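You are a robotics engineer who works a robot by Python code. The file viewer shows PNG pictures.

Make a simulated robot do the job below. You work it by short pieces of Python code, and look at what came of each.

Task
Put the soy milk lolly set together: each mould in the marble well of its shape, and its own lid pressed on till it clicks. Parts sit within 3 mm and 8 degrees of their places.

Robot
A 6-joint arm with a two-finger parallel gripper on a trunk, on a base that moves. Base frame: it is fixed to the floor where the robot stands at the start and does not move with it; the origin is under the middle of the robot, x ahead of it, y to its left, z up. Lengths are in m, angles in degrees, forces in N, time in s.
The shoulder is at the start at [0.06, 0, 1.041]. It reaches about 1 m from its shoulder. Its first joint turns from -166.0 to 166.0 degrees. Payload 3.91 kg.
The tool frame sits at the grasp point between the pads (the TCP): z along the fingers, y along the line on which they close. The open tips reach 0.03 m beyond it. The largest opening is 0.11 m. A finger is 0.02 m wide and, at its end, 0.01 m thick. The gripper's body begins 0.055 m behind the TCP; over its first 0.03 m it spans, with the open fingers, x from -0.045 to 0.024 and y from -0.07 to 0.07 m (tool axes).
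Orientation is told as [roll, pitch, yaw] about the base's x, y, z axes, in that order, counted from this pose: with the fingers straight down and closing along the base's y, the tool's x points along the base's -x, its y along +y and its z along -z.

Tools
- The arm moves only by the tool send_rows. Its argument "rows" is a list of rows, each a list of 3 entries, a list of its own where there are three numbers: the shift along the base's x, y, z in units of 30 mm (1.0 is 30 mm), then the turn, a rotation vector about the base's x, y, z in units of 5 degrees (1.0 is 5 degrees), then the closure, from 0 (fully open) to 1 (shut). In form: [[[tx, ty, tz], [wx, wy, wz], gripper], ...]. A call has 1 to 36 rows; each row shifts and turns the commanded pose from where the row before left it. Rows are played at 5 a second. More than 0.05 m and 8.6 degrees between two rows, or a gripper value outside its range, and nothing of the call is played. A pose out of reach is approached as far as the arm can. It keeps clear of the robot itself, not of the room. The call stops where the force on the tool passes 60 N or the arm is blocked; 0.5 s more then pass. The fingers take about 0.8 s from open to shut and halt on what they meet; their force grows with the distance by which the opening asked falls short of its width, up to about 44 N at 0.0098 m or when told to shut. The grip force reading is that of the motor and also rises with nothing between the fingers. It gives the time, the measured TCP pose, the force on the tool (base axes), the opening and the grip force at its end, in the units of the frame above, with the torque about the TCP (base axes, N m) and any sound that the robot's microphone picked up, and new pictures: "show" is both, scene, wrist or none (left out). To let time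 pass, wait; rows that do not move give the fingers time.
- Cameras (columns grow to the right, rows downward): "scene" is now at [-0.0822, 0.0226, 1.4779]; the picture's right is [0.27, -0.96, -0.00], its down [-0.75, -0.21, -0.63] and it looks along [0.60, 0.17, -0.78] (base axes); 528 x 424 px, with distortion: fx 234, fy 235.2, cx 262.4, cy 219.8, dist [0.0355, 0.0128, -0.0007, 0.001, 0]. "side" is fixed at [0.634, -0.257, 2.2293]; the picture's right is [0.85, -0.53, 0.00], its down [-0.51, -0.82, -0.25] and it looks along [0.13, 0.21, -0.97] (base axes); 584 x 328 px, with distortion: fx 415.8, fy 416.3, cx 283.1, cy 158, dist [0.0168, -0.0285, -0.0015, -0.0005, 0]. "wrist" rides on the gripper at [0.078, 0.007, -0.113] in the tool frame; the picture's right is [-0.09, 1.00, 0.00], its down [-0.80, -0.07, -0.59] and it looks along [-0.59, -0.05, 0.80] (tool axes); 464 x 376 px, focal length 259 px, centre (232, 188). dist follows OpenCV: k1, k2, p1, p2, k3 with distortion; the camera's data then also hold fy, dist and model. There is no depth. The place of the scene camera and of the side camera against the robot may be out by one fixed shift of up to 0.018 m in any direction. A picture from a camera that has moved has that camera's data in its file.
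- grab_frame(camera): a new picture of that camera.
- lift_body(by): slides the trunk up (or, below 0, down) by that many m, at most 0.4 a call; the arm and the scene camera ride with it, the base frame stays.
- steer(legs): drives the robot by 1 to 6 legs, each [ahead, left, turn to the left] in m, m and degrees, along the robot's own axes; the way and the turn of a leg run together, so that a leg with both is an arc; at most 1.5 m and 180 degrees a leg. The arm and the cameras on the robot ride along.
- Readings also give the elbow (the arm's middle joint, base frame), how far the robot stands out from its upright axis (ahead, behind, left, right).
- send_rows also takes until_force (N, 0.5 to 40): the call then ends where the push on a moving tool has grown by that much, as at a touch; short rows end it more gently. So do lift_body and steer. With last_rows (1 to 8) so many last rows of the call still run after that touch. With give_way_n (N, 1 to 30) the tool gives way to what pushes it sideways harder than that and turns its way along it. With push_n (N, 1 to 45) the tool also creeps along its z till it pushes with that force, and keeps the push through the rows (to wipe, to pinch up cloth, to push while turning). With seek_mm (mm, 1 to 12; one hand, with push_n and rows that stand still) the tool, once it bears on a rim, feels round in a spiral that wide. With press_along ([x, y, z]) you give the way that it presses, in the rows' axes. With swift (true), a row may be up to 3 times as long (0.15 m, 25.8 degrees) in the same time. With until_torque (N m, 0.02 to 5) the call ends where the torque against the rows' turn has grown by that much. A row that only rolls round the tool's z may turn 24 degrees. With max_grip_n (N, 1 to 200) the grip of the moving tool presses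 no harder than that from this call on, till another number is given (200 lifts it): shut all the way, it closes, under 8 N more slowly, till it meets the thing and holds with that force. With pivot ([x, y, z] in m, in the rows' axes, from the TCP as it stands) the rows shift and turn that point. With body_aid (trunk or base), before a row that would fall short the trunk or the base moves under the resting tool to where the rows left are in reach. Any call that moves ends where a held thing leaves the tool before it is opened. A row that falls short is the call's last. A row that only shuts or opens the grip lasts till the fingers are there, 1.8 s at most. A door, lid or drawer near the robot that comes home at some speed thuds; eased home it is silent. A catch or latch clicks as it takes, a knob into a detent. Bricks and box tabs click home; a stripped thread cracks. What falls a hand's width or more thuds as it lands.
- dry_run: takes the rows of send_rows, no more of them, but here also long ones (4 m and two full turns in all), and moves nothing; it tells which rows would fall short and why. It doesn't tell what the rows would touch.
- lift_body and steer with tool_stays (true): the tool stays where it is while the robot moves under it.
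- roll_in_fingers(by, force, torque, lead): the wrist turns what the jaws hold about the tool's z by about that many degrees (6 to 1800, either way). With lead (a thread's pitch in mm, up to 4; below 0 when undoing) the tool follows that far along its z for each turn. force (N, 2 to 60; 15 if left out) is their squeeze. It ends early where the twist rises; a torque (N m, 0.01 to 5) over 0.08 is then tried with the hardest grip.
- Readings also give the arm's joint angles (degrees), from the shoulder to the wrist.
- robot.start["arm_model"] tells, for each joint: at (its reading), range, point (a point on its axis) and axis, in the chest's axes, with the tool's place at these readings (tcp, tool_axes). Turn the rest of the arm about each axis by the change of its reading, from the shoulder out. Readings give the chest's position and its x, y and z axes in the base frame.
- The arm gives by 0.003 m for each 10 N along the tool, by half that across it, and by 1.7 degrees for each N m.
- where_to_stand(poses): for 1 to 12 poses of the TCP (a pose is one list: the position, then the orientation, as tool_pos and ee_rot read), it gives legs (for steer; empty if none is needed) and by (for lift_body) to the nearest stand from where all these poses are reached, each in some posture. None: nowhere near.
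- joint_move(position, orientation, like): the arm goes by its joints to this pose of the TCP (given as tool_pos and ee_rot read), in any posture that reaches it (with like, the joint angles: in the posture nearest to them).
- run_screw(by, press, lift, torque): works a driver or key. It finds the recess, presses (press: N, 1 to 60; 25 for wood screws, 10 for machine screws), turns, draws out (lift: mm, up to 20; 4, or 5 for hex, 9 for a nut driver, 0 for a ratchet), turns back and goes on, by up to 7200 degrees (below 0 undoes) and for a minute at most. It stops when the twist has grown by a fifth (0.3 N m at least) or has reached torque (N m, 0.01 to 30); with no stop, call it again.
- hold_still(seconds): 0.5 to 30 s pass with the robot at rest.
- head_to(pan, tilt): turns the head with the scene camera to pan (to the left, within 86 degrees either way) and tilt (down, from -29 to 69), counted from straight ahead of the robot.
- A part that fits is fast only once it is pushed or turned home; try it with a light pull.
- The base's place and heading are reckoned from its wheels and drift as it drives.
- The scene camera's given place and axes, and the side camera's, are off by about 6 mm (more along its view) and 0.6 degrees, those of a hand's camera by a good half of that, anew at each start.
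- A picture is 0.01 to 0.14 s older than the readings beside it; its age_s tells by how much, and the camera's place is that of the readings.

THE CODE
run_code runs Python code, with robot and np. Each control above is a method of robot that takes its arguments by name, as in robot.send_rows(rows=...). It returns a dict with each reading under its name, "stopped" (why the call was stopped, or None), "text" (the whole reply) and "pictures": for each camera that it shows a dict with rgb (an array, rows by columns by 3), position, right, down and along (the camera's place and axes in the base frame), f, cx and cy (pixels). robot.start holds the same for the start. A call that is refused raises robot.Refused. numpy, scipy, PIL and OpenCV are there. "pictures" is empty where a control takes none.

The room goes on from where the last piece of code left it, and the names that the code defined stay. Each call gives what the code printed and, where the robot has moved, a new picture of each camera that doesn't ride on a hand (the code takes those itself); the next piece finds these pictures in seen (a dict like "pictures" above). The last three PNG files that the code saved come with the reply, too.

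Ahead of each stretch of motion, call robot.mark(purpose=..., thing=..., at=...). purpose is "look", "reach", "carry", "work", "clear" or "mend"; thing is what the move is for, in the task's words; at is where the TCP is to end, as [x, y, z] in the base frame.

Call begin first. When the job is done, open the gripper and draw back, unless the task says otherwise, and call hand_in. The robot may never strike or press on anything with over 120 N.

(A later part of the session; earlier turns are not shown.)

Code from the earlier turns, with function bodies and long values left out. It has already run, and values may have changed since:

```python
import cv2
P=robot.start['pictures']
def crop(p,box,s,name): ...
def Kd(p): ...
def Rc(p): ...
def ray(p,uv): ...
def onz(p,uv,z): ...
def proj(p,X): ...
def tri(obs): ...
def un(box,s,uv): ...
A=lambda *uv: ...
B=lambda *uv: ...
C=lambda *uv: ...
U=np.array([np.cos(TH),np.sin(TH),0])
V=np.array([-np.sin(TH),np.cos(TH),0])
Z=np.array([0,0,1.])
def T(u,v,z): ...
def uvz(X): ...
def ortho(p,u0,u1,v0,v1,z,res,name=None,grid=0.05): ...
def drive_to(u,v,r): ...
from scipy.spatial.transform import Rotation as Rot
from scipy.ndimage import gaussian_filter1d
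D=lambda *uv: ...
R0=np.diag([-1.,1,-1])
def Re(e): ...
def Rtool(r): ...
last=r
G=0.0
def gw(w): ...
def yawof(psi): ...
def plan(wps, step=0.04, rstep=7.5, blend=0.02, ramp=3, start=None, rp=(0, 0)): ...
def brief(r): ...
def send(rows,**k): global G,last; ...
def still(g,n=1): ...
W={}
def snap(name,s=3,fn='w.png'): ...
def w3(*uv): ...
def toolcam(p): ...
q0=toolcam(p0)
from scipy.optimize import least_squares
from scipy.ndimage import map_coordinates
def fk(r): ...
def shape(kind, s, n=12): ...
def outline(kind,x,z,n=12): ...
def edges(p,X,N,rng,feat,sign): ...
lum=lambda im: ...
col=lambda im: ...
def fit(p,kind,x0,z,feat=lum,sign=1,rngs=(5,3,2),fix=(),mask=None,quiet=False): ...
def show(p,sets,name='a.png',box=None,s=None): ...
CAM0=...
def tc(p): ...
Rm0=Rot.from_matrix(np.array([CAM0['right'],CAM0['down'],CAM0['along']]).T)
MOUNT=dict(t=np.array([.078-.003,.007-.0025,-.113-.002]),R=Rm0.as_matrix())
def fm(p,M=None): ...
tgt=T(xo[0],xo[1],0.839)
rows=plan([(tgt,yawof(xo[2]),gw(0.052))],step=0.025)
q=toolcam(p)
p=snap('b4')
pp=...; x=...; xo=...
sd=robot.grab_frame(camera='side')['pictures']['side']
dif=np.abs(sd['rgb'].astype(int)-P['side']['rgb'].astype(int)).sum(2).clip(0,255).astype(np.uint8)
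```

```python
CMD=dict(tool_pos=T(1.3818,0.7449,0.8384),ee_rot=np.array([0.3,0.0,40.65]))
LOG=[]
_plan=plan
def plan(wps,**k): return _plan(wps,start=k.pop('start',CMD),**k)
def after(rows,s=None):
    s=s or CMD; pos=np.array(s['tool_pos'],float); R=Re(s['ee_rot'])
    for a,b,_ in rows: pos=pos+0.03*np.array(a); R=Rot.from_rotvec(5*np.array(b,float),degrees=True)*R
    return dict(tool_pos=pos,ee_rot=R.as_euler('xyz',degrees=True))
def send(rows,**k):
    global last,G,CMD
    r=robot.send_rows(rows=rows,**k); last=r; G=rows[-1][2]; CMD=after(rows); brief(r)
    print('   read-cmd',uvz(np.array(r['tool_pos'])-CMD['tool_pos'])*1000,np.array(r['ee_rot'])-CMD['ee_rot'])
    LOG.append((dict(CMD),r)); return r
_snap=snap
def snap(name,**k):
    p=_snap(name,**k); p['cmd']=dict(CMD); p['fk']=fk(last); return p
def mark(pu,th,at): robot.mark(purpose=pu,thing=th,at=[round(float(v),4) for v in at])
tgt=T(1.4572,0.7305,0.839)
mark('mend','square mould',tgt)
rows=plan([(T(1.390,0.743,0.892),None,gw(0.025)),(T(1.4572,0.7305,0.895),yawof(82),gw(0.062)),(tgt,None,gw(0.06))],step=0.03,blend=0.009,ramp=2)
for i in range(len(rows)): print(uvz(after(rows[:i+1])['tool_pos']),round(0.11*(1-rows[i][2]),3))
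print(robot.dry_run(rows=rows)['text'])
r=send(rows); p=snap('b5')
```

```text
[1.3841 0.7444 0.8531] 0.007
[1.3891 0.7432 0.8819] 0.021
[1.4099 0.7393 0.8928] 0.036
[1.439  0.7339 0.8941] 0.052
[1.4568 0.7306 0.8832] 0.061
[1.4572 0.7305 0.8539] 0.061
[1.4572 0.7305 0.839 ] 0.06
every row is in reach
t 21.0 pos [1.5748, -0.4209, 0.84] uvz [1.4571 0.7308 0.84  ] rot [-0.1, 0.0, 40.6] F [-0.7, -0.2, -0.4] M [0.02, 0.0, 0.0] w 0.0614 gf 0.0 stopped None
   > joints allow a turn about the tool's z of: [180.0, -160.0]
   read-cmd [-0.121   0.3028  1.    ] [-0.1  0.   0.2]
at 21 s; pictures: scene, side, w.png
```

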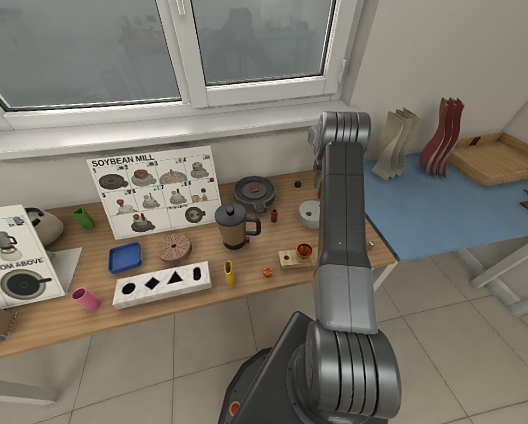

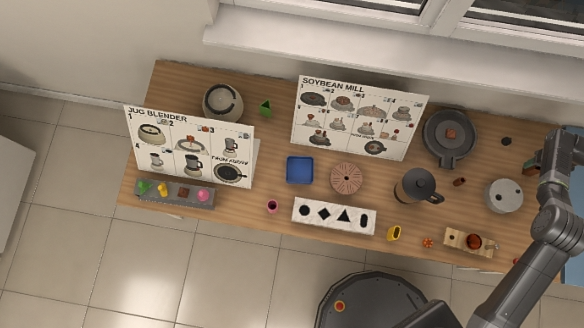

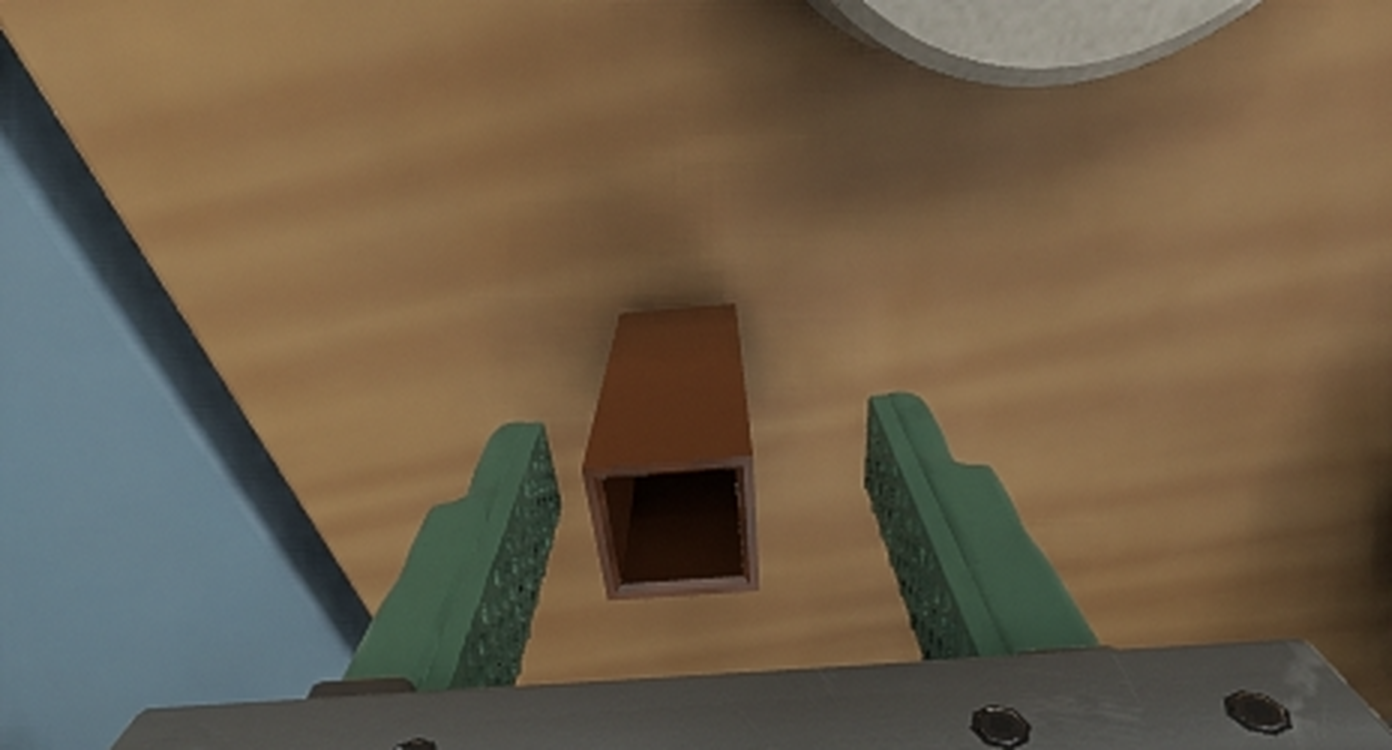

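```python
c4=[(159,485),(325,471),(380,602),(233,614),(329,325),(442,316)]
c5=[(583,469),(752,456),(758,589),(609,600),(620,314),(735,305)]
for name,f in(('given',lambda p:p),('fixed',fm)):
    Xs=[]
    for a,b in zip(c4,c5):
        X,e=tri([(f(W['b4']),w3(*a)),(f(W['b5']),w3(*b))]); Xs.append(X); print(name,uvz(X),e)
    print([round(float(np.linalg.norm(Xs[i]-Xs[j])),4) for i,j in[(0,1),(1,2),(2,3),(3,0),(4,5)]])
for k in ('b1','b2','b4','b5'):
    print(k,uvz(W[k]['position']),uvz(fm(W[k])['position']),toolcam(W[k])['position'])
c1=[(640,369),(738,365),(737,451),(649,455)]; c2=[(628,375),(760,365),(764,482),(644,491)]
for z in (.825,.83,.835,.84):
  for k,cc in (('b1',c1),('b2',c2),('b4',c4),('b5',c5)):
    c=np.array([uvz(onz(fm(W[k]),w3(*uv),z)) for uv in cc[:4]])
    print(z,k,c.mean(0),[round(float(np.linalg.norm(c[i]-c[(i+1)%4])),4) for i in range(4)])
```

```text
given [1.4752 0.7155 0.8308] [0.0, 0.0]
given [1.4451 0.7198 0.8302] [0.0, 0.0]
given [1.4493 0.7499 0.8302] [0.0, 0.0]
given [1.4793 0.7455 0.8308] [0.0, 0.0]
given [1.4752 0.7151 0.7482] [0.0001, 0.0001]
given [1.445  0.7195 0.7482] [0.0, 0.0]
[0.0304, 0.0304, 0.0303, 0.0304, 0.0305]
fixed [1.4778 0.7193 0.8325] [0.0005, 0.0005]
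fixed [1.4477 0.7238 0.8318] [0.0006, 0.0006]
fixed [1.4521 0.7538 0.8318] [0.0005, 0.0005]
fixed [1.482  0.7493 0.8326] [0.0005, 0.0005]
fixed [1.4776 0.7188 0.7506] [0.0006, 0.0006]
fixed [1.4476 0.7233 0.7506] [0.0006, 0.0006]
[0.0304, 0.0303, 0.0302, 0.0303, 0.0304]
b1 [1.3597 0.6378 1.0637] [1.3616 0.6424 1.0647] [ 0.0798  0.006  -0.114 ]
b2 [1.3609 0.6621 0.9997] [1.3617 0.6684 1.001 ] [ 0.0813  0.0045 -0.1137]
b4 [1.3657 0.6672 0.9527] [1.3679 0.6711 0.9539] [ 0.0792  0.0061 -0.1138]
b5 [1.4395 0.6527 0.9532] [1.4422 0.6571 0.955 ] [ 0.0798  0.0066 -0.1132]
0.825 b1 [1.3829 0.7535 0.825 ] [0.0317, 0.0311, 0.0306, 0.0314]
0.825 b2 [1.3819 0.7543 0.825 ] [0.0315, 0.032, 0.0316, 0.0323]
0.825 b4 [1.4704 0.7398 0.825 ] [0.0326, 0.0319, 0.0325, 0.0322]
0.825 b5 [1.4664 0.7419 0.825 ] [0.0323, 0.0321, 0.0321, 0.0323]
0.83 b1 [1.3825 0.7512 0.83  ] [0.031, 0.0305, 0.03, 0.0307]
0.83 b2 [1.3813 0.7519 0.83  ] [0.0306, 0.0311, 0.0307, 0.0314]
0.83 b4 [1.4664 0.7371 0.83  ] [0.0313, 0.0307, 0.0313, 0.0309]
0.83 b5 [1.4655 0.7386 0.83  ] [0.031, 0.0308, 0.0309, 0.0311]
0.835 b1 [1.382  0.7489 0.835 ] [0.0304, 0.0298, 0.0293, 0.0301]
0.835 b2 [1.3808 0.7494 0.835 ] [0.0297, 0.0302, 0.0298, 0.0304]
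0.835 b4 [1.4624 0.7345 0.835 ] [0.0301, 0.0295, 0.03, 0.0297]
0.835 b5 [1.4646 0.7353 0.835 ] [0.0298, 0.0296, 0.0297, 0.0298]
0.84 b1 [1.3816 0.7466 0.84  ] [0.0297, 0.0292, 0.0287, 0.0294]
0.84 b2 [1.3802 0.747  0.84  ] [0.0288, 0.0293, 0.0289, 0.0295]
0.84 b4 [1.4584 0.7318 0.84  ] [0.0288, 0.0282, 0.0287, 0.0284]
0.84 b5 [1.4636 0.7321 0.84  ] [0.0286, 0.0284, 0.0284, 0.0286]
at 21 s; pictures: none, as the robot has not moved
```

```python
Rs=[Rot.from_matrix(Rc(toolcam(W[k])).T) for k in('s','b1','b2','b4','b5')]
RM=Rot.concatenate(Rs).mean().as_matrix(); print(RM.T)
TM=np.array([0.074,0.0045,-0.113])
def hand(p):
    R=Rot.from_matrix(Rc(p).T@RM.T).as_matrix()
    return np.array(p['position'])-R@TM, Rot.from_matrix(R@R0).as_euler('xyz',degrees=True)
for k in('b1','b2','b4','b5'): print(k,uvz(hand(W[k])[0]),hand(W[k])[1],uvz(W[k]['tcp']),W[k]['rot'])
c=np.array([tri([(W['b4'],w3(*a)),(W['b5'],w3(*b))])[0] for a,b in zip(c4,c5)][:4])
cen=c.mean(0); ang=np.degrees(np.arctan2(*uvz(c[2]+c[3]-c[0]-c[1])[[1,0]])); print(uvz(cen),ang)
h,e=hand(W['b5'])
tgt=CMD['tool_pos']+(cen-h)+[0,0,-0.002]; yw=CMD['ee_rot'][2]+yawof(ang)-e[2]; print(uvz(tgt),yw)
r=send(plan([(tgt,yw,gw(0.055))],step=0.02,ramp=2)); p=snap('b6')
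print(uvz(hand(p)[0]),hand(p)[1])
x=fit(p,'sq',[*uvz(cen)[:2],ang,0.0304],.8305,feat=col,sign=0,rngs=(1.5,1.5))
if np.linalg.norm(x[:2]-uvz(hand(p)[0])[:2])<0.003 and abs(x[3]-.0304)<.0012:
    r=send(still(1.0),max_grip_n=28); p=snap('b7')
```

```text
[[-0.0885  0.9961 -0.0006]
 [-0.801  -0.0716 -0.5944]
 [-0.5921 -0.0521  0.8042]]
b1 [1.3704 0.7109 0.9506] [ 0.1122  0.1043 43.3796] [1.3724 0.7167 0.9497] [ 0.2  0.  43.3]
b2 [1.3759 0.7347 0.8866] [-0.4579  0.0722 40.9218] [1.3768 0.7419 0.8859] [-0.5  0.1 41. ]
b4 [1.3793 0.7399 0.8396] [ 0.4283  0.0426 40.6603] [1.3819 0.7447 0.8387] [ 0.3  0.1 40.6]
b5 [1.4543 0.7253 0.8402] [-0.1679 -0.0103 40.6545] [1.4571 0.7308 0.84  ] [-0.1  0.  40.6]
[1.4622 0.7327 0.8305] 82.02525257420314
[1.4651 0.7378 0.8273] 40.17076696460985
t 22.1 pos [1.5842, -0.4216, 0.8277] uvz [1.4646 0.7365 0.8277] rot [-0.2, 0.1, 40.1] F [-0.1, 0.5, -0.3] M [0.0, 0.05, -0.03] w 0.0554 gf 0.0 stopped None
   > joints allow a turn about the tool's z of: [180.0, -160.0]
   read-cmd [-0.5365 -1.3158  0.4297] [-0.2     0.1    -0.0708]
[1.4629 0.7317 0.8289] [-0.2336  0.0866 40.0978]
sq z 0.8305 x [ 1.4626  0.7335 82.1361  0.0291] n 46 med 0.16
at 22 s; pictures: scene, side, w.png
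```

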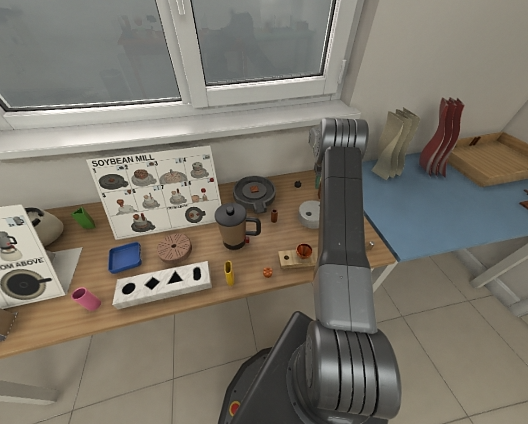

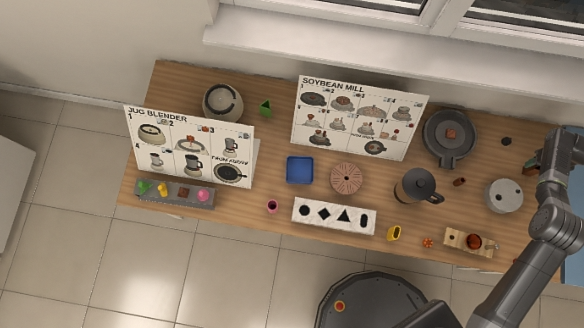

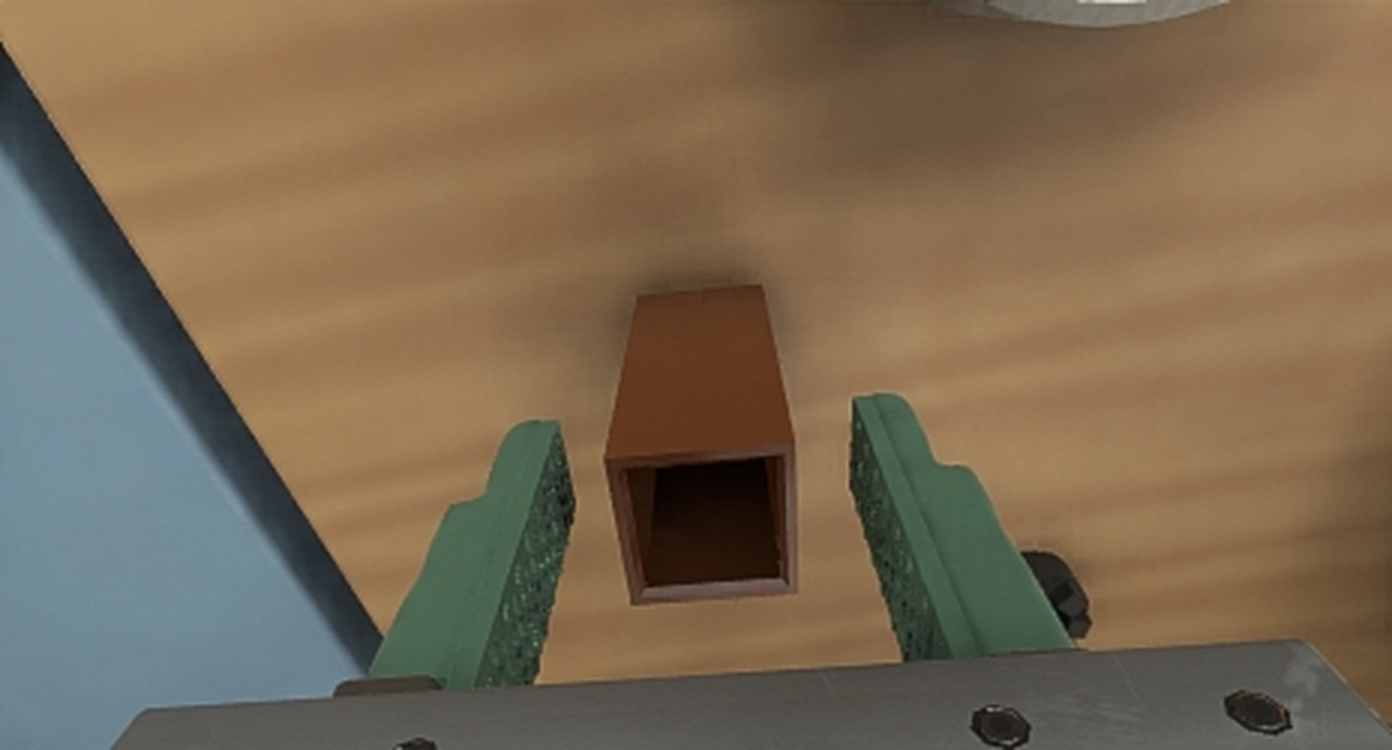

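```python
r=send(still(1.0),max_grip_n=28); p=snap('b7')
xb=[*uvz(cen)[:2],ang,0.0304]
show(p,[outline('sq',xb,.8305)[0],outline('sq',xb,.7482)[0]])
print(uvz(hand(p)[0]),hand(p)[1])
```

```text
t 23.6 pos [1.5844, -0.4211, 0.8275] uvz [1.4644 0.737  0.8275] rot [-0.2, 0.2, 40.1] F [0.9, 0.1, -0.8] M [-0.02, -0.03, 0.04] w 0.0301 gf 25.6 stopped None
   > mean force: [0.22, 0.05, -0.17]
   > joints allow a turn about the tool's z of: [180.0, -160.0]
   read-cmd [-0.7189 -0.8092  0.2297] [-0.2     0.2    -0.0708]
[1.4614 0.7331 0.8286] [-0.1881  0.1834 40.0475]
at 24 s; pictures: scene, side, w.png, a.png
```

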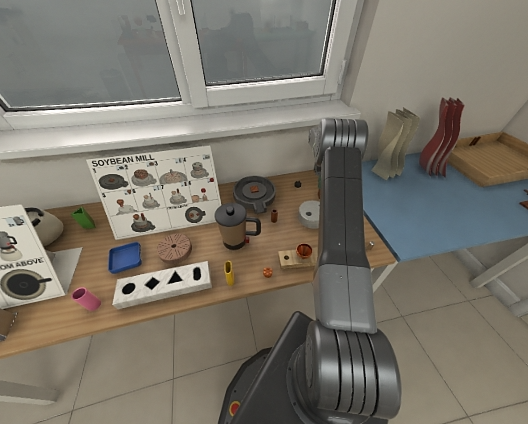

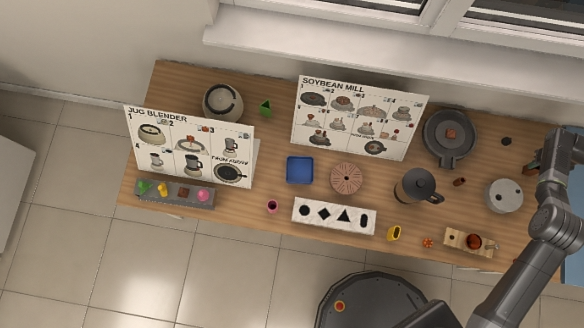

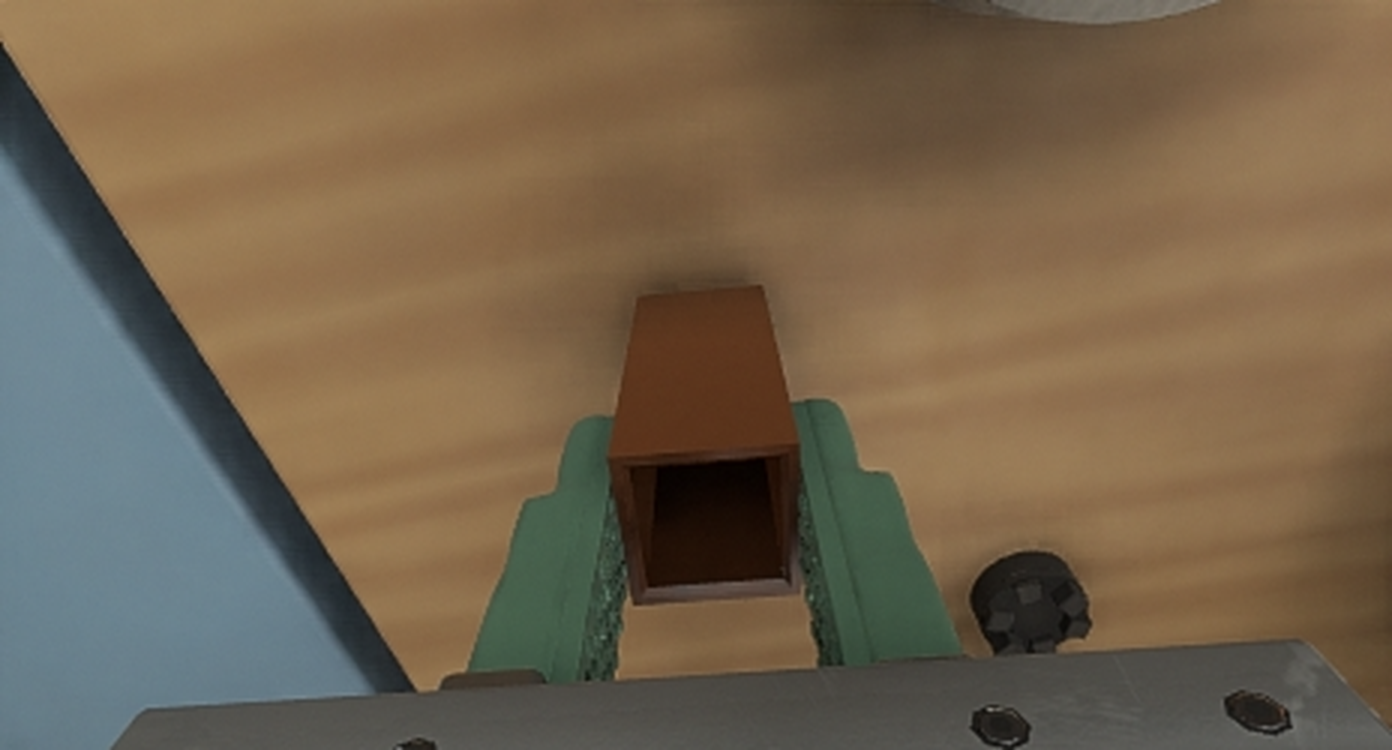

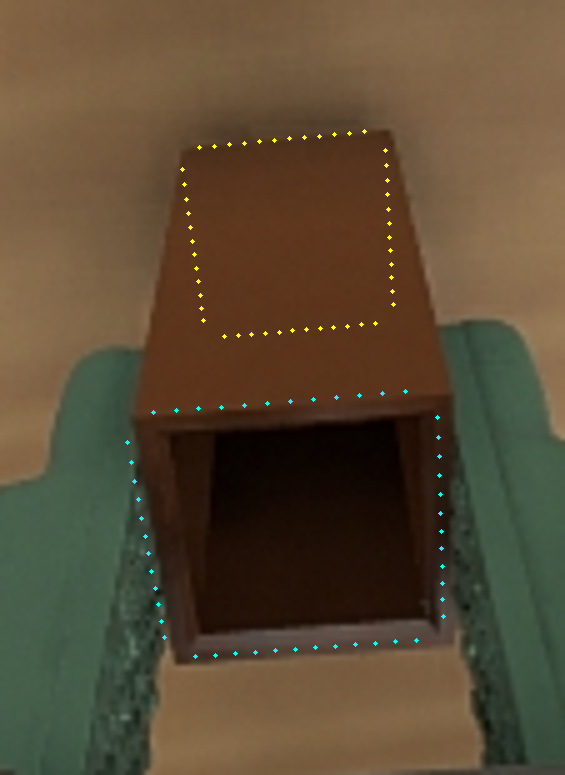

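```python
pin=uvz(tri([D(893,727),C(1249,246)])[0]); print('pin',pin)
assert pin[2]<0.885
mark('carry','square mould',T(0.753,0.435,0.835))
c0=uvz(CMD['tool_pos'])
rows=plan([(T(c0[0],c0[1],0.90),None,None),(T(c0[0]-.02,c0[1]-.05,0.985),yawof(76),None),(T(1.33,0.42,1.0),yawof(45),None)],step=0.04,blend=0.025)
print(robot.dry_run(rows=rows)['text'])
r=send(rows); p=snap('b8',fn='a.png')
assert r['stopped'] is None and r['gripper_width']>0.027
before=r
r=drive_to(0.62,0.05,r); last=r; print(r['text'])
p=snap('b9')
```

```text
pin [1.319  0.4223 0.8531]
every row is in reach
t 26.9 pos [1.2722, -0.5679, 1.0011] uvz [1.3284 0.42   1.0011] rot [0.1, 0.0, 3.4] F [-1.0, 0.1, 0.5] M [-0.01, 0.06, 0.02] w 0.0301 gf 24.4 stopped None
   > joints allow a turn about the tool's z of: [140.0, -200.0]
   read-cmd [-1.6076 -0.0276  1.1   ] [ 0.1  0.  -0. ]
time: 29.9
tool_pos: [0.9168, -0.2176, 1.0004]
ee_rot: [0.1, 0.0, 3.4]
ft_force: [-0.2, 1.3, -0.8]
wrist_torque: [0.03, 0.02, 0.06]
gripper_width: 0.0301
gripper_force: 25.7
joint angles: [-32.5, 22.4, 0.0, 103.5, -0.1, 54.0, 29.6]
elbow: [0.6581, -0.3073, 1.4585]
trunk travel left (down, up): [-0.456, 0.084]
robot x, y, heading: [0.5006, -0.3691, 0.4]
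stands out: [0.466, 0.28, 0.28, 0.28]
chest position: [0.5012, -0.3696, 1.0406]
chest axes: [[1.0, 0.0076, -0.0008], [-0.0076, 1.0, -0.0004], [0.0008, 0.0004, 1.0]]
head pan, tilt: [35.0, 48.0]
at 30 s; pictures: scene, side, a.png, w.png
```

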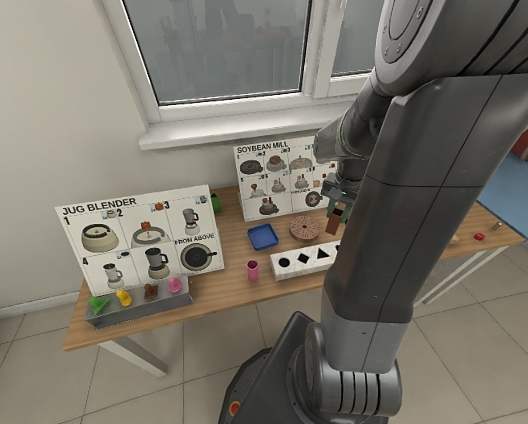

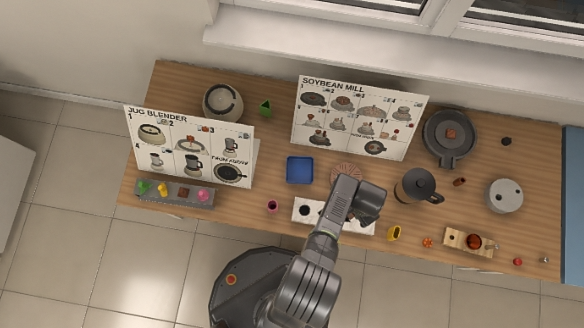

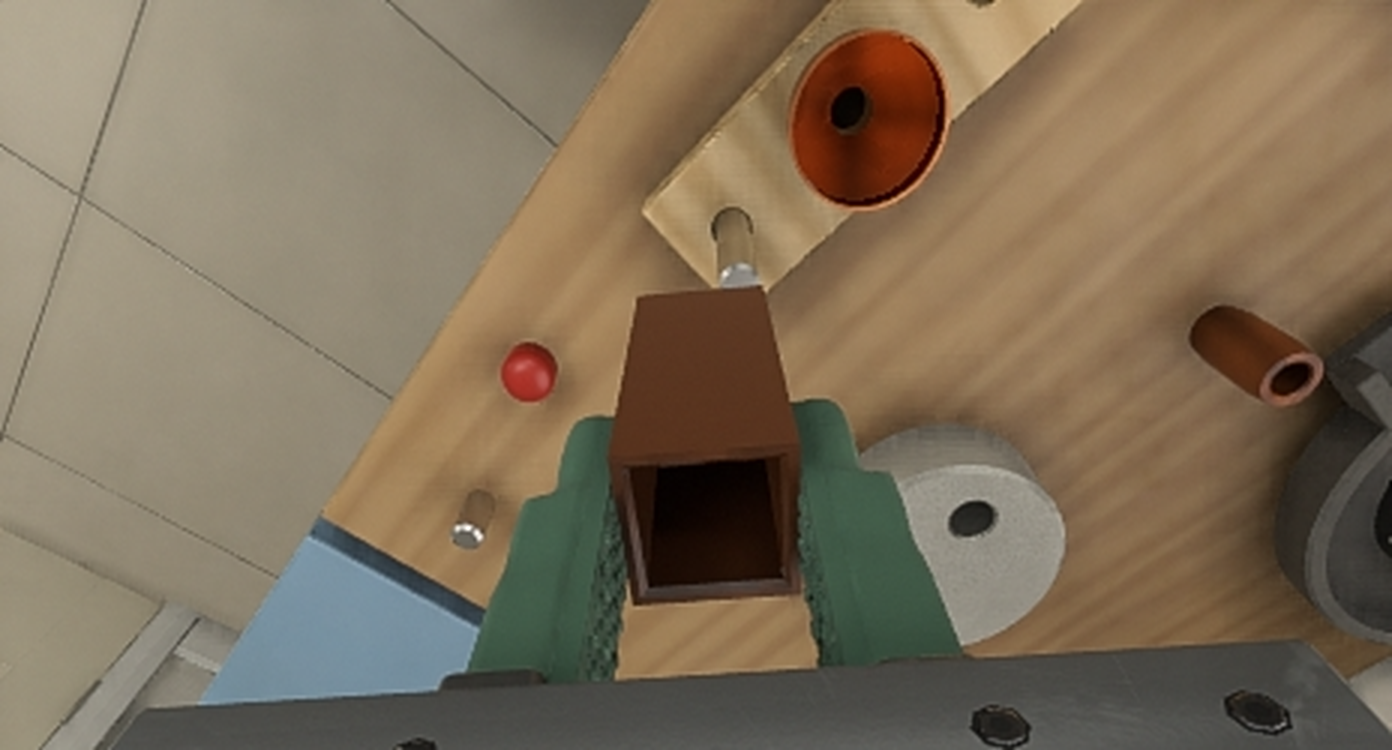

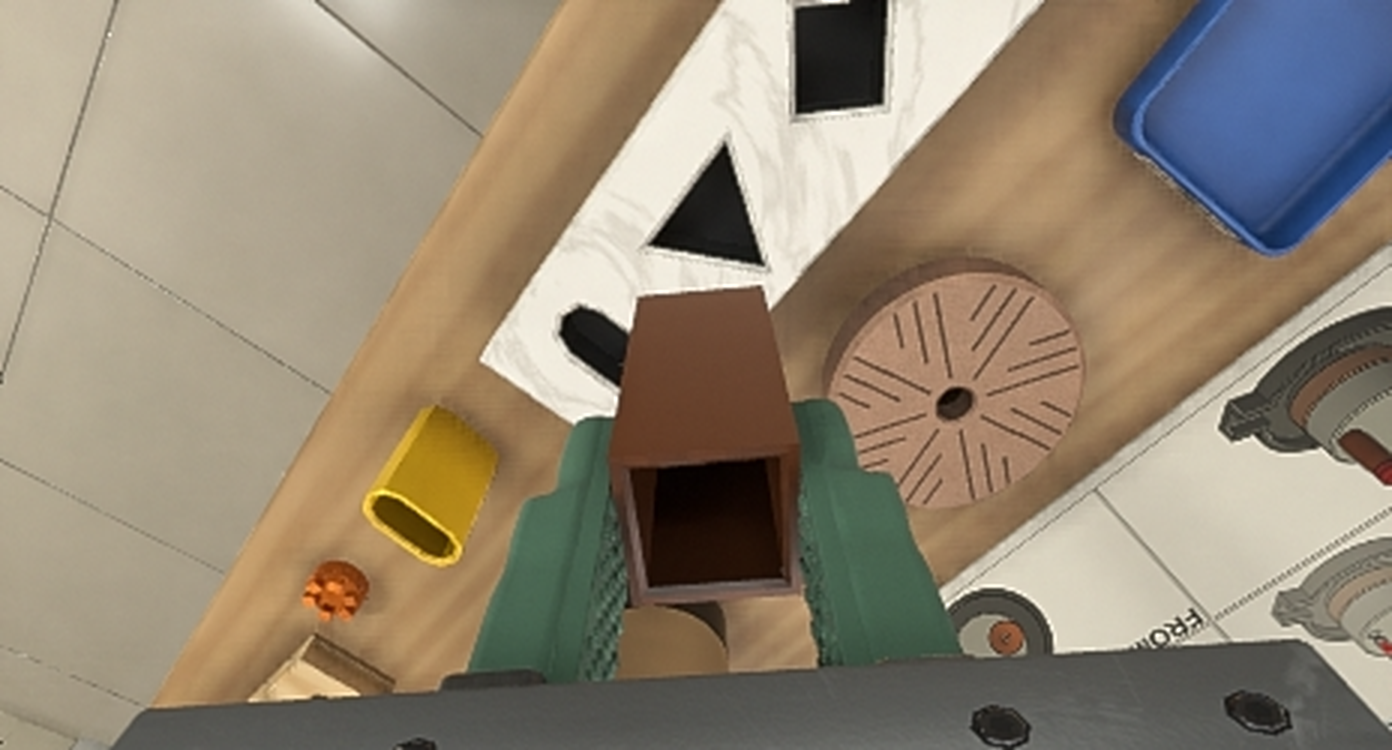

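```python
CMD=dict(tool_pos=np.array(last['tool_pos']),ee_rot=np.array([0.,0,3.35]))
p=W['b9']; print(uvz(hand(p)[0]),hand(p)[1],uvz(last['tool_pos']),uvz(fk(last)[0]))
for z in (.775,.785,.795):
    c=uvz(onz(p,w3(713,218),z)); xt=fit(p,'tri',[c[0],c[1],90,0.027],z)
    c=uvz(onz(p,w3(838,55),z)); xs=fit(p,'sq',[c[0],c[1],45,0.033],z,mask=lambda X,N,E:E[:,1]>6)
    print(uvz(onz(p,w3(480,361),z+.002)))
show(p,[outline('tri',xt,z)[0],outline('sq',xs,z)[0]])
c=uvz(onz(p,w3(413,526),.8305)); print(c)
xy=fit(p,'oval',[c[0],c[1],82,0.021,0.046],.8305,feat=col,sign=0,rngs=(1.5,1))
show(p,[outline('oval',xy,.8305)[0],outline('oval',xy,.7485)[0]],'b.png')
```

```text
[0.8265 0.4431 1.0027] [-0.0891 -0.1437  3.4096] [0.8301 0.446  1.0004] [0.8282 0.4466 1.0003]
tri z 0.775 x [ 0.8252  0.4474 90.5275  0.0288] n 36 med 0.09
sq z 0.775 x [ 0.7528  0.4471 45.1658  0.0331] n 34 med 0.09
[0.9385 0.4053 0.777 ]
tri z 0.785 x [ 0.8236  0.4458 90.5181  0.028 ] n 36 med 0.08
sq z 0.785 x [ 0.7533  0.4455 45.1877  0.0321] n 33 med 0.1
[0.9335 0.405  0.787 ]
tri z 0.795 x [ 0.822   0.4443 90.5439  0.0271] n 36 med 0.05
sq z 0.795 x [ 0.7539  0.444  45.2064  0.0311] n 34 med 0.1
[0.9286 0.4046 0.797 ]
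[0.9973 0.4198 0.8305]
oval z 0.8305 x [ 0.9978  0.42   82.1956  0.0154  0.0405] n 48 med 0.1
at 30 s; pictures: a.png, b.png
```

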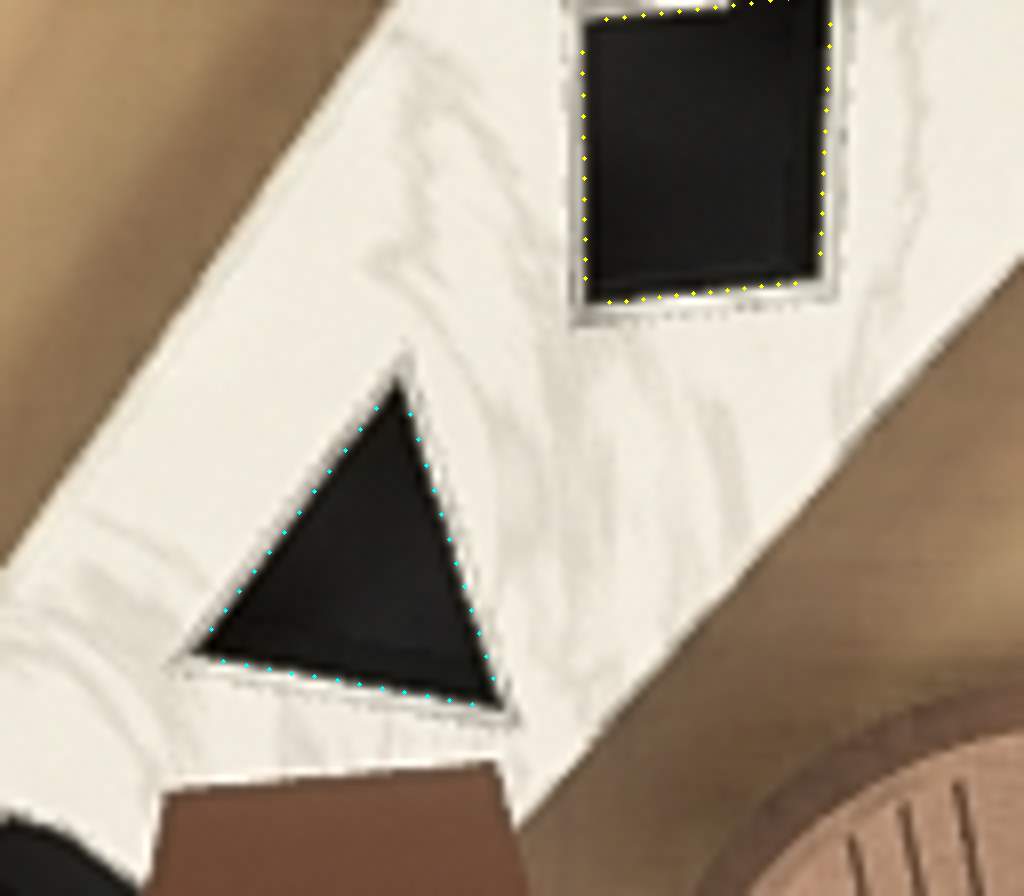

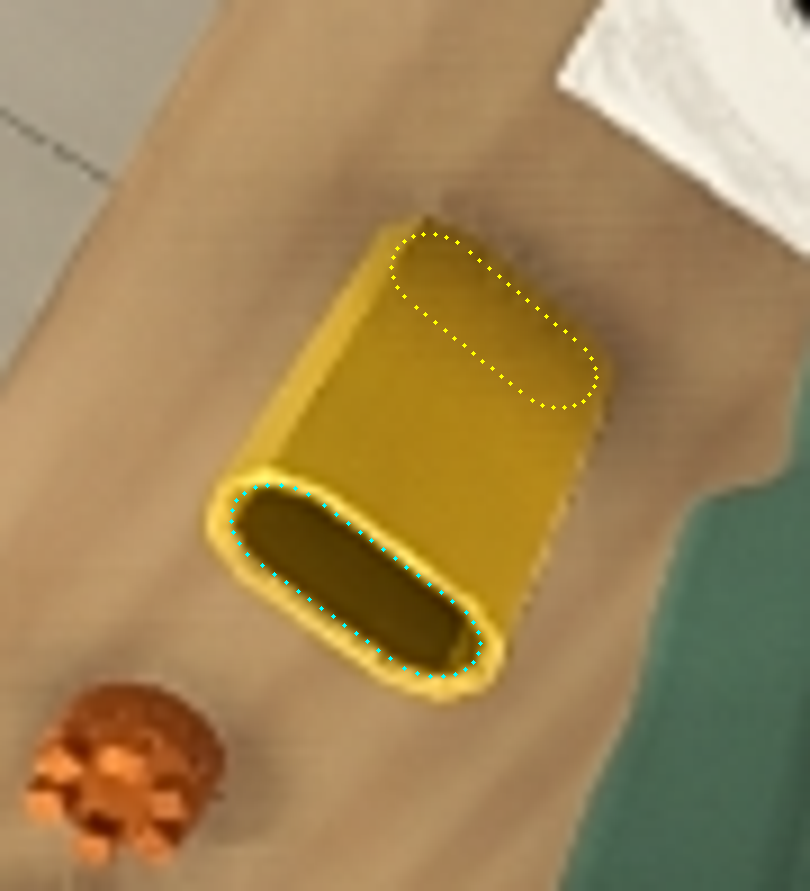

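```python
def inhand(p):
    # the picture in a level hand frame: hand at origin, heading psi=90 (so u=closing axis, v=ahead)
    R=Re([0,0,yawof(90)]).as_matrix()@R0; q=dict(p); q['position']=R@TM; q['right'],q['down'],q['along']=(R@RM).T; return q
def poly(kind,s):
    if kind=='round': a=np.linspace(0,2*np.pi,48,endpoint=False); return np.c_[np.cos(a),np.sin(a)]*s[0]/2
    if kind in('sq','tri'):
        m=4 if kind=='sq' else 3; a=np.pi+np.pi/m+2*np.pi*np.arange(m)/m; return np.c_[np.cos(a),np.sin(a)]*s[0]/2/np.cos(np.pi/m)
    a=np.linspace(-np.pi/2,np.pi/2,20); h=np.c_[np.cos(a)*s[0]/2+(s[1]-s[0])/2,np.sin(a)*s[0]/2]; return np.r_[h,-h]
def verts(kind,x,z):
    a=np.radians(x[2]); M=np.array([[np.cos(a),-np.sin(a)],[np.sin(a),np.cos(a)]]); Ps=poly(kind,x[3:])@M.T+np.array(x[:2])
    return Ps[:,:1]*U+Ps[:,1:]*V+z*Z
def hull(p,X): 
    a=proj(p,X); return a[cv2.convexHull(a.astype(np.float32),returnPoints=False)[:,0]]
def hullpts(H,ds=2.):
    Hc=np.r_[H,H[:1]]; L=np.linalg.norm(np.diff(Hc,axis=0),axis=1); c=np.r_[0,np.cumsum(L)]; t=np.arange(1,c[-1],ds)
    i=np.searchsorted(c,t)-1; tg=(Hc[i+1]-Hc[i])/L[i][:,None]; a=Hc[i]+tg*(t-c[i])[:,None]
    nn=np.c_[tg[:,1],-tg[:,0]]; nn*=np.sign(((a-H.mean(0))*nn).sum(1))[:,None]; return a,nn,tg
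def sdist(H,E):
    d=np.roll(H,-1,0)-H; nn=np.c_[d[:,1],-d[:,0]]/np.maximum(np.linalg.norm(d,axis=1),1e-9)[:,None]; nn*=np.sign(((H-H.mean(0))*nn).sum(1))[:,None]
    return ((E[:,None]-H[None])*nn[None]).sum(2).max(1)
def edges2(p,a,nn,tg,rng,feat=col):
    ts=np.arange(-rng-1.5,rng+1.51,.1); im=feat(p['rgb'].astype(float)); pr=0
    if im.ndim==2: im=im[...,None]
    for o in(-.7,0,.7):
        Q=a[:,None]+ts[None,:,None]*nn[:,None]+o*tg[:,None]
        pr=pr+np.stack([map_coordinates(im[...,c],[Q[...,1],Q[...,0]],order=1,mode='nearest') for c in range(im.shape[2])],-1)
    g=np.linalg.norm(gaussian_filter1d(pr,5,axis=1,order=1),axis=2); g[:,np.abs(ts)>rng]=-1; return a+ts[g.argmax(1)][:,None]*nn,g.max(1)
def fitsil(p,kind,xt,zt,xb,zb,free,mask,rngs=(4,2,1.5),feat=col):
    # y = top u,v, bottom u,v, angle, sizes...
    y=np.r_[xt[:2],xb[:2],xt[2:]].astype(float); free=list(free)
    X=lambda y:np.r_[verts(kind,np.r_[y[:2],y[4:]],zt),verts(kind,y[2:],zb)]
    for rng in rngs:
        a,nn,tg=hullpts(hull(p,X(y))); E,st=edges2(p,a,nn,tg,rng,feat); ok=mask(a); ok&=st>.2*np.median(st[ok]); E=E[ok]
        def f(v):
            yy=y.copy(); yy[free]=v; return sdist(hull(p,X(yy)),E)
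        s=least_squares(f,y[free],loss='cauchy',f_scale=.4,x_scale=[1 if i==4 else 1e-3 for i in free]); y[free]=s.x
    fitsil.E=E; fitsil.H=hullpts(hull(p,X(y)))[0]
    print('sil',kind,'top',y[:2],'bot',y[2:4],'ang',round(y[4],2),'size',y[5:],'med',round(float(np.median(abs(s.fun))),2)); return y
q=inhand(W['b9'])
xi=fit(q,'sq',[0,0,90,0.025],0.002,rngs=(3,2,2))
y=fitsil(q,'sq',[*xi[:3],.0304],0.002,[0,0],-0.0803,[0,2,3,5],lambda a:a[:,1]<131)
show(q,[outline('sq',xi,.002)[0],fitsil.H,fitsil.E])
off=np.array(CMD['tool_pos'])-hand(W['b9'])[0]; print('off',uvz(off))
tgt=T(0.7533,0.4455,0.905)+off*[1,1,0]
r=send(plan([(tgt+T(.01,0,.04),None,None),(tgt,yawof(45.3),None)],step=0.035)); p=snap('b10')
```

```text
sq z 0.002 x [-0.0002 -0.0004 90.2151  0.0247] n 48 med 0.11
sil sq top [-0.0002 -0.0004] bot [-0.      0.0002] ang 90.22 size [0.0308] med 0.11
off [ 0.0036  0.0028 -0.0023]
t 32.2 pos [0.8631, -0.1658, 0.9043] uvz [0.7555 0.449  0.9043] rot [-0.1, -0.1, 3.9] F [0.5, 0.7, -0.7] M [-0.02, 0.02, -0.03] w 0.0301 gf 25.0 stopped None
   > joints allow a turn about the tool's z of: [130.0, -210.0]
   read-cmd [-1.3805  0.7028 -0.7   ] [-0.1 -0.1  0.2]
at 32 s; pictures: scene, side, a.png, w.png
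```

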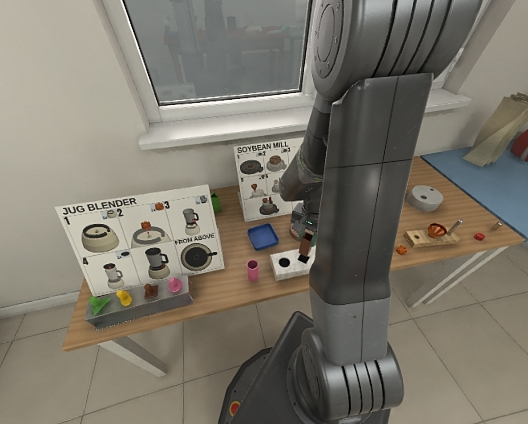

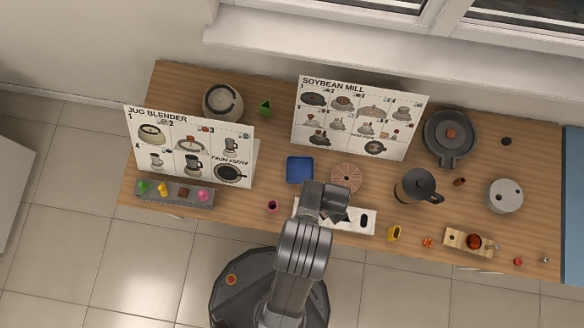

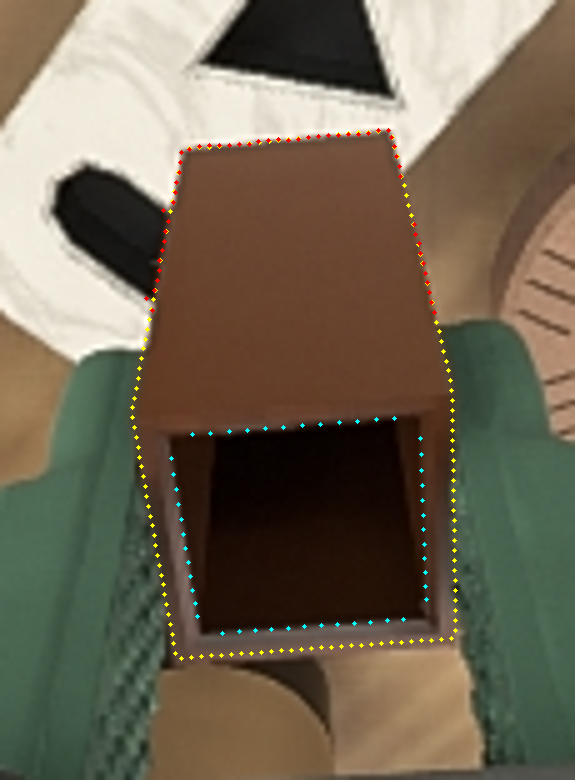

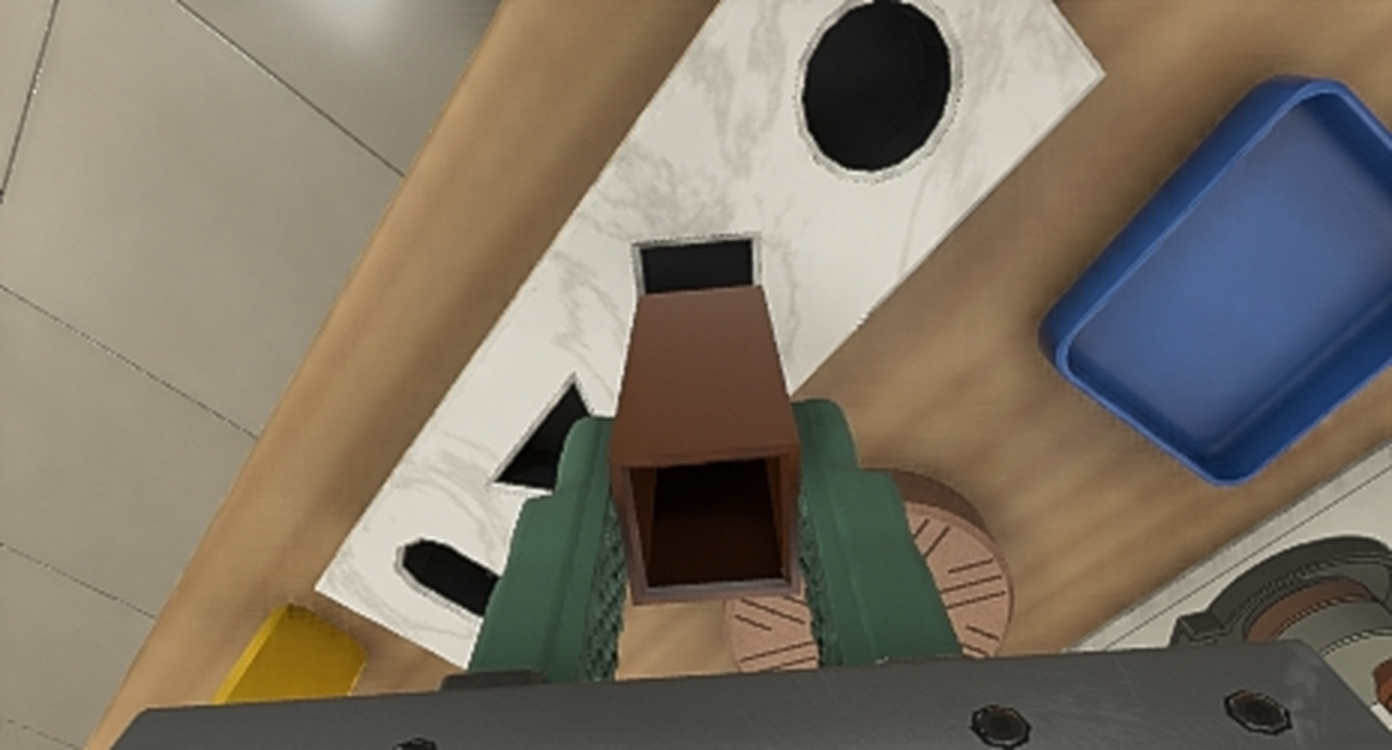

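```python
p=W['b10']; print(uvz(hand(p)[0]),hand(p)[1],uvz(last['tool_pos']),uvz(fk(last)[0]))
print(uvz(tri([(W['b9'],w3(480,361)),(p,w3(315,588))])[0]),tri([(W['b9'],w3(480,361)),(p,w3(315,588))])[1])
occ=np.array([w3(*a) for a in [(630,288),(768,278),(798,393),(845,393),(900,470),(970,660),(460,680),(518,497),(552,485),(568,415),(608,408)]],np.float32)
def free_of(occ,p): return lambda X,N,E:np.array([cv2.pointPolygonTest(occ,(float(a[0]),float(a[1])),False)<0 for a in proj(p,X)])&(E[:,1]>2.5)
for z in (.78,.785,.79):
    xs=fit(p,'sq',[.7533,.4455,45.3,0.032],z,mask=free_of(occ,p))
    xr=fit(p,'round',[.683,.445,0,0.037],z,mask=free_of(occ,p))
    xt=fit(p,'tri',[.8236,.4458,90.3,0.028],z,mask=free_of(occ,p))
    xo=fit(p,'oval',[.8936,.446,90.3,0.023,.048],z,mask=free_of(occ,p),fix=(4,))
show(p,[outline('sq',xs,z)[0],outline('round',xr,z)[0],outline('tri',xt,z)[0],outline('oval',xo,z)[0]])
```

```text
[0.7501 0.4462 0.9052] [-0.1773 -0.098   4.0094] [0.7555 0.449  0.9043] [0.7545 0.449  0.904 ]
[0.9386 0.4051 0.7767] [0.0002, 0.0002]
sq z 0.78 x [ 0.7522  0.446  45.1122  0.0328] n 20 med 0.1
round z 0.78 x [0.6807 0.4456 0.     0.0385] n 42 med 0.12
tri z 0.78 x [ 0.8235  0.4466 90.4739  0.0284] n 18 med 0.0
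oval z 0.78 x [ 0.8947  0.4467 90.7318  0.0231  0.048 ] n 35 med 0.1
sq z 0.785 x [ 0.751   0.445  45.0699  0.0321] n 20 med 0.1
round z 0.785 x [0.681  0.4446 0.     0.0377] n 42 med 0.11
tri z 0.785 x [ 0.8208  0.4455 90.4793  0.0278] n 18 med 0.0
oval z 0.785 x [ 0.8905  0.4462 90.4656  0.0225  0.048 ] n 33 med 0.09
sq z 0.79 x [ 0.7502  0.4439 44.6408  0.032 ] n 20 med 0.09
round z 0.79 x [0.6813 0.4436 0.     0.0369] n 42 med 0.12
tri z 0.79 x [ 0.8181  0.4444 90.4984  0.0272] n 18 med 0.0
oval z 0.79 x [ 0.8863  0.4456 90.5593  0.0221  0.048 ] n 33 med 0.1
at 32 s; pictures: a.png
```

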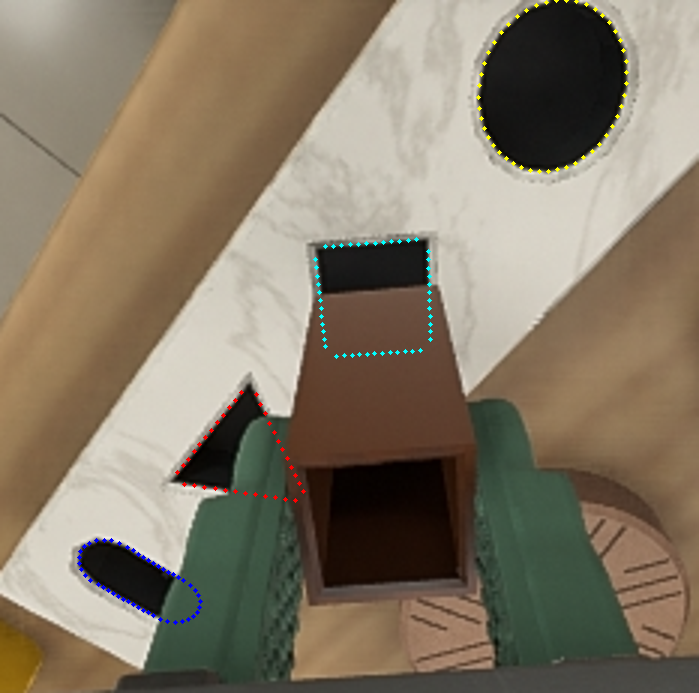

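```python
def rel(du=0,dv=0,dz=0): return np.array(CMD['tool_pos'])+T(du,dv,dz)
r=send(plan([(rel(.0025,.0002,-.038),CMD['ee_rot'][2]-.4,None)],step=0.02,ramp=2)); p=snap('b11')
print(uvz(hand(p)[0]),hand(p)[1],uvz(last['tool_pos']),uvz(fk(last)[0]))
for z in (.775,.778,.781):
    xs=fit(p,'sq',[.753,.4466,45.3,0.033],z,mask=free_of(occ,p),fix=(2,),rngs=(2,2))
    xr=fit(p,'round',[.681,.446,0,0.038],z,mask=free_of(occ,p))
    xt=fit(p,'tri',[.8245,.447,90.4,0.0286],z,mask=free_of(occ,p),fix=(3,))
    xo=fit(p,'oval',[.896,.447,90.3,0.023,.048],z,mask=free_of(occ,p),fix=(4,))
crop(p,(180,70,290,150),9,'a.png')
```

```text
t 33.2 pos [0.8645, -0.168, 0.8672] uvz [0.758  0.4483 0.8672] rot [-0.2, 0.2, 3.4] F [-1.4, 0.8, 0.3] M [0.03, 0.13, 0.0] w 0.0301 gf 25.1 stopped None
   > joints allow a turn about the tool's z of: [130.0, -210.0]
   read-cmd [-1.3729 -0.2128  0.2   ] [-0.2  0.2  0.1]
[0.7537 0.4457 0.8685] [-0.1698  0.1836  3.4463] [0.758  0.4483 0.8672] [0.7577 0.4487 0.8661]
sq z 0.775 x [-0.9332  0.5909 45.3    -2.5673] n 11 med 1.24
round z 0.775 x [0.6806 0.4477 0.     0.0399] n 39 med 0.12
tri z 0.775 x [ 0.8291  0.4479 90.3801  0.0286] n 13 med 0.01
oval z 0.775 x [ 0.9018  0.4476 90.0278  0.0236  0.048 ] n 31 med 0.07
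sq z 0.778 x [ 0.6403  0.4441 45.3    -0.1261] n 7 med 0.07
round z 0.778 x [0.6809 0.447  0.     0.0393] n 39 med 0.12
tri z 0.778 x [ 0.8269  0.4474 90.39    0.0286] n 13 med 0.01
oval z 0.778 x [ 0.8988  0.4472 90.1859  0.0232  0.048 ] n 31 med 0.08
sq z 0.781 x [ 0.7295  0.4442 45.3    -0.    ] n 24 med 0.0
round z 0.781 x [0.6811 0.4463 0.     0.0387] n 39 med 0.1
tri z 0.781 x [ 0.8246  0.4468 90.3873  0.0286] n 13 med 0.01
oval z 0.781 x [ 0.8958  0.4468 90.4161  0.0229  0.048 ] n 31 med 0.1
at 33 s; pictures: scene, side, w.png, a.png
```

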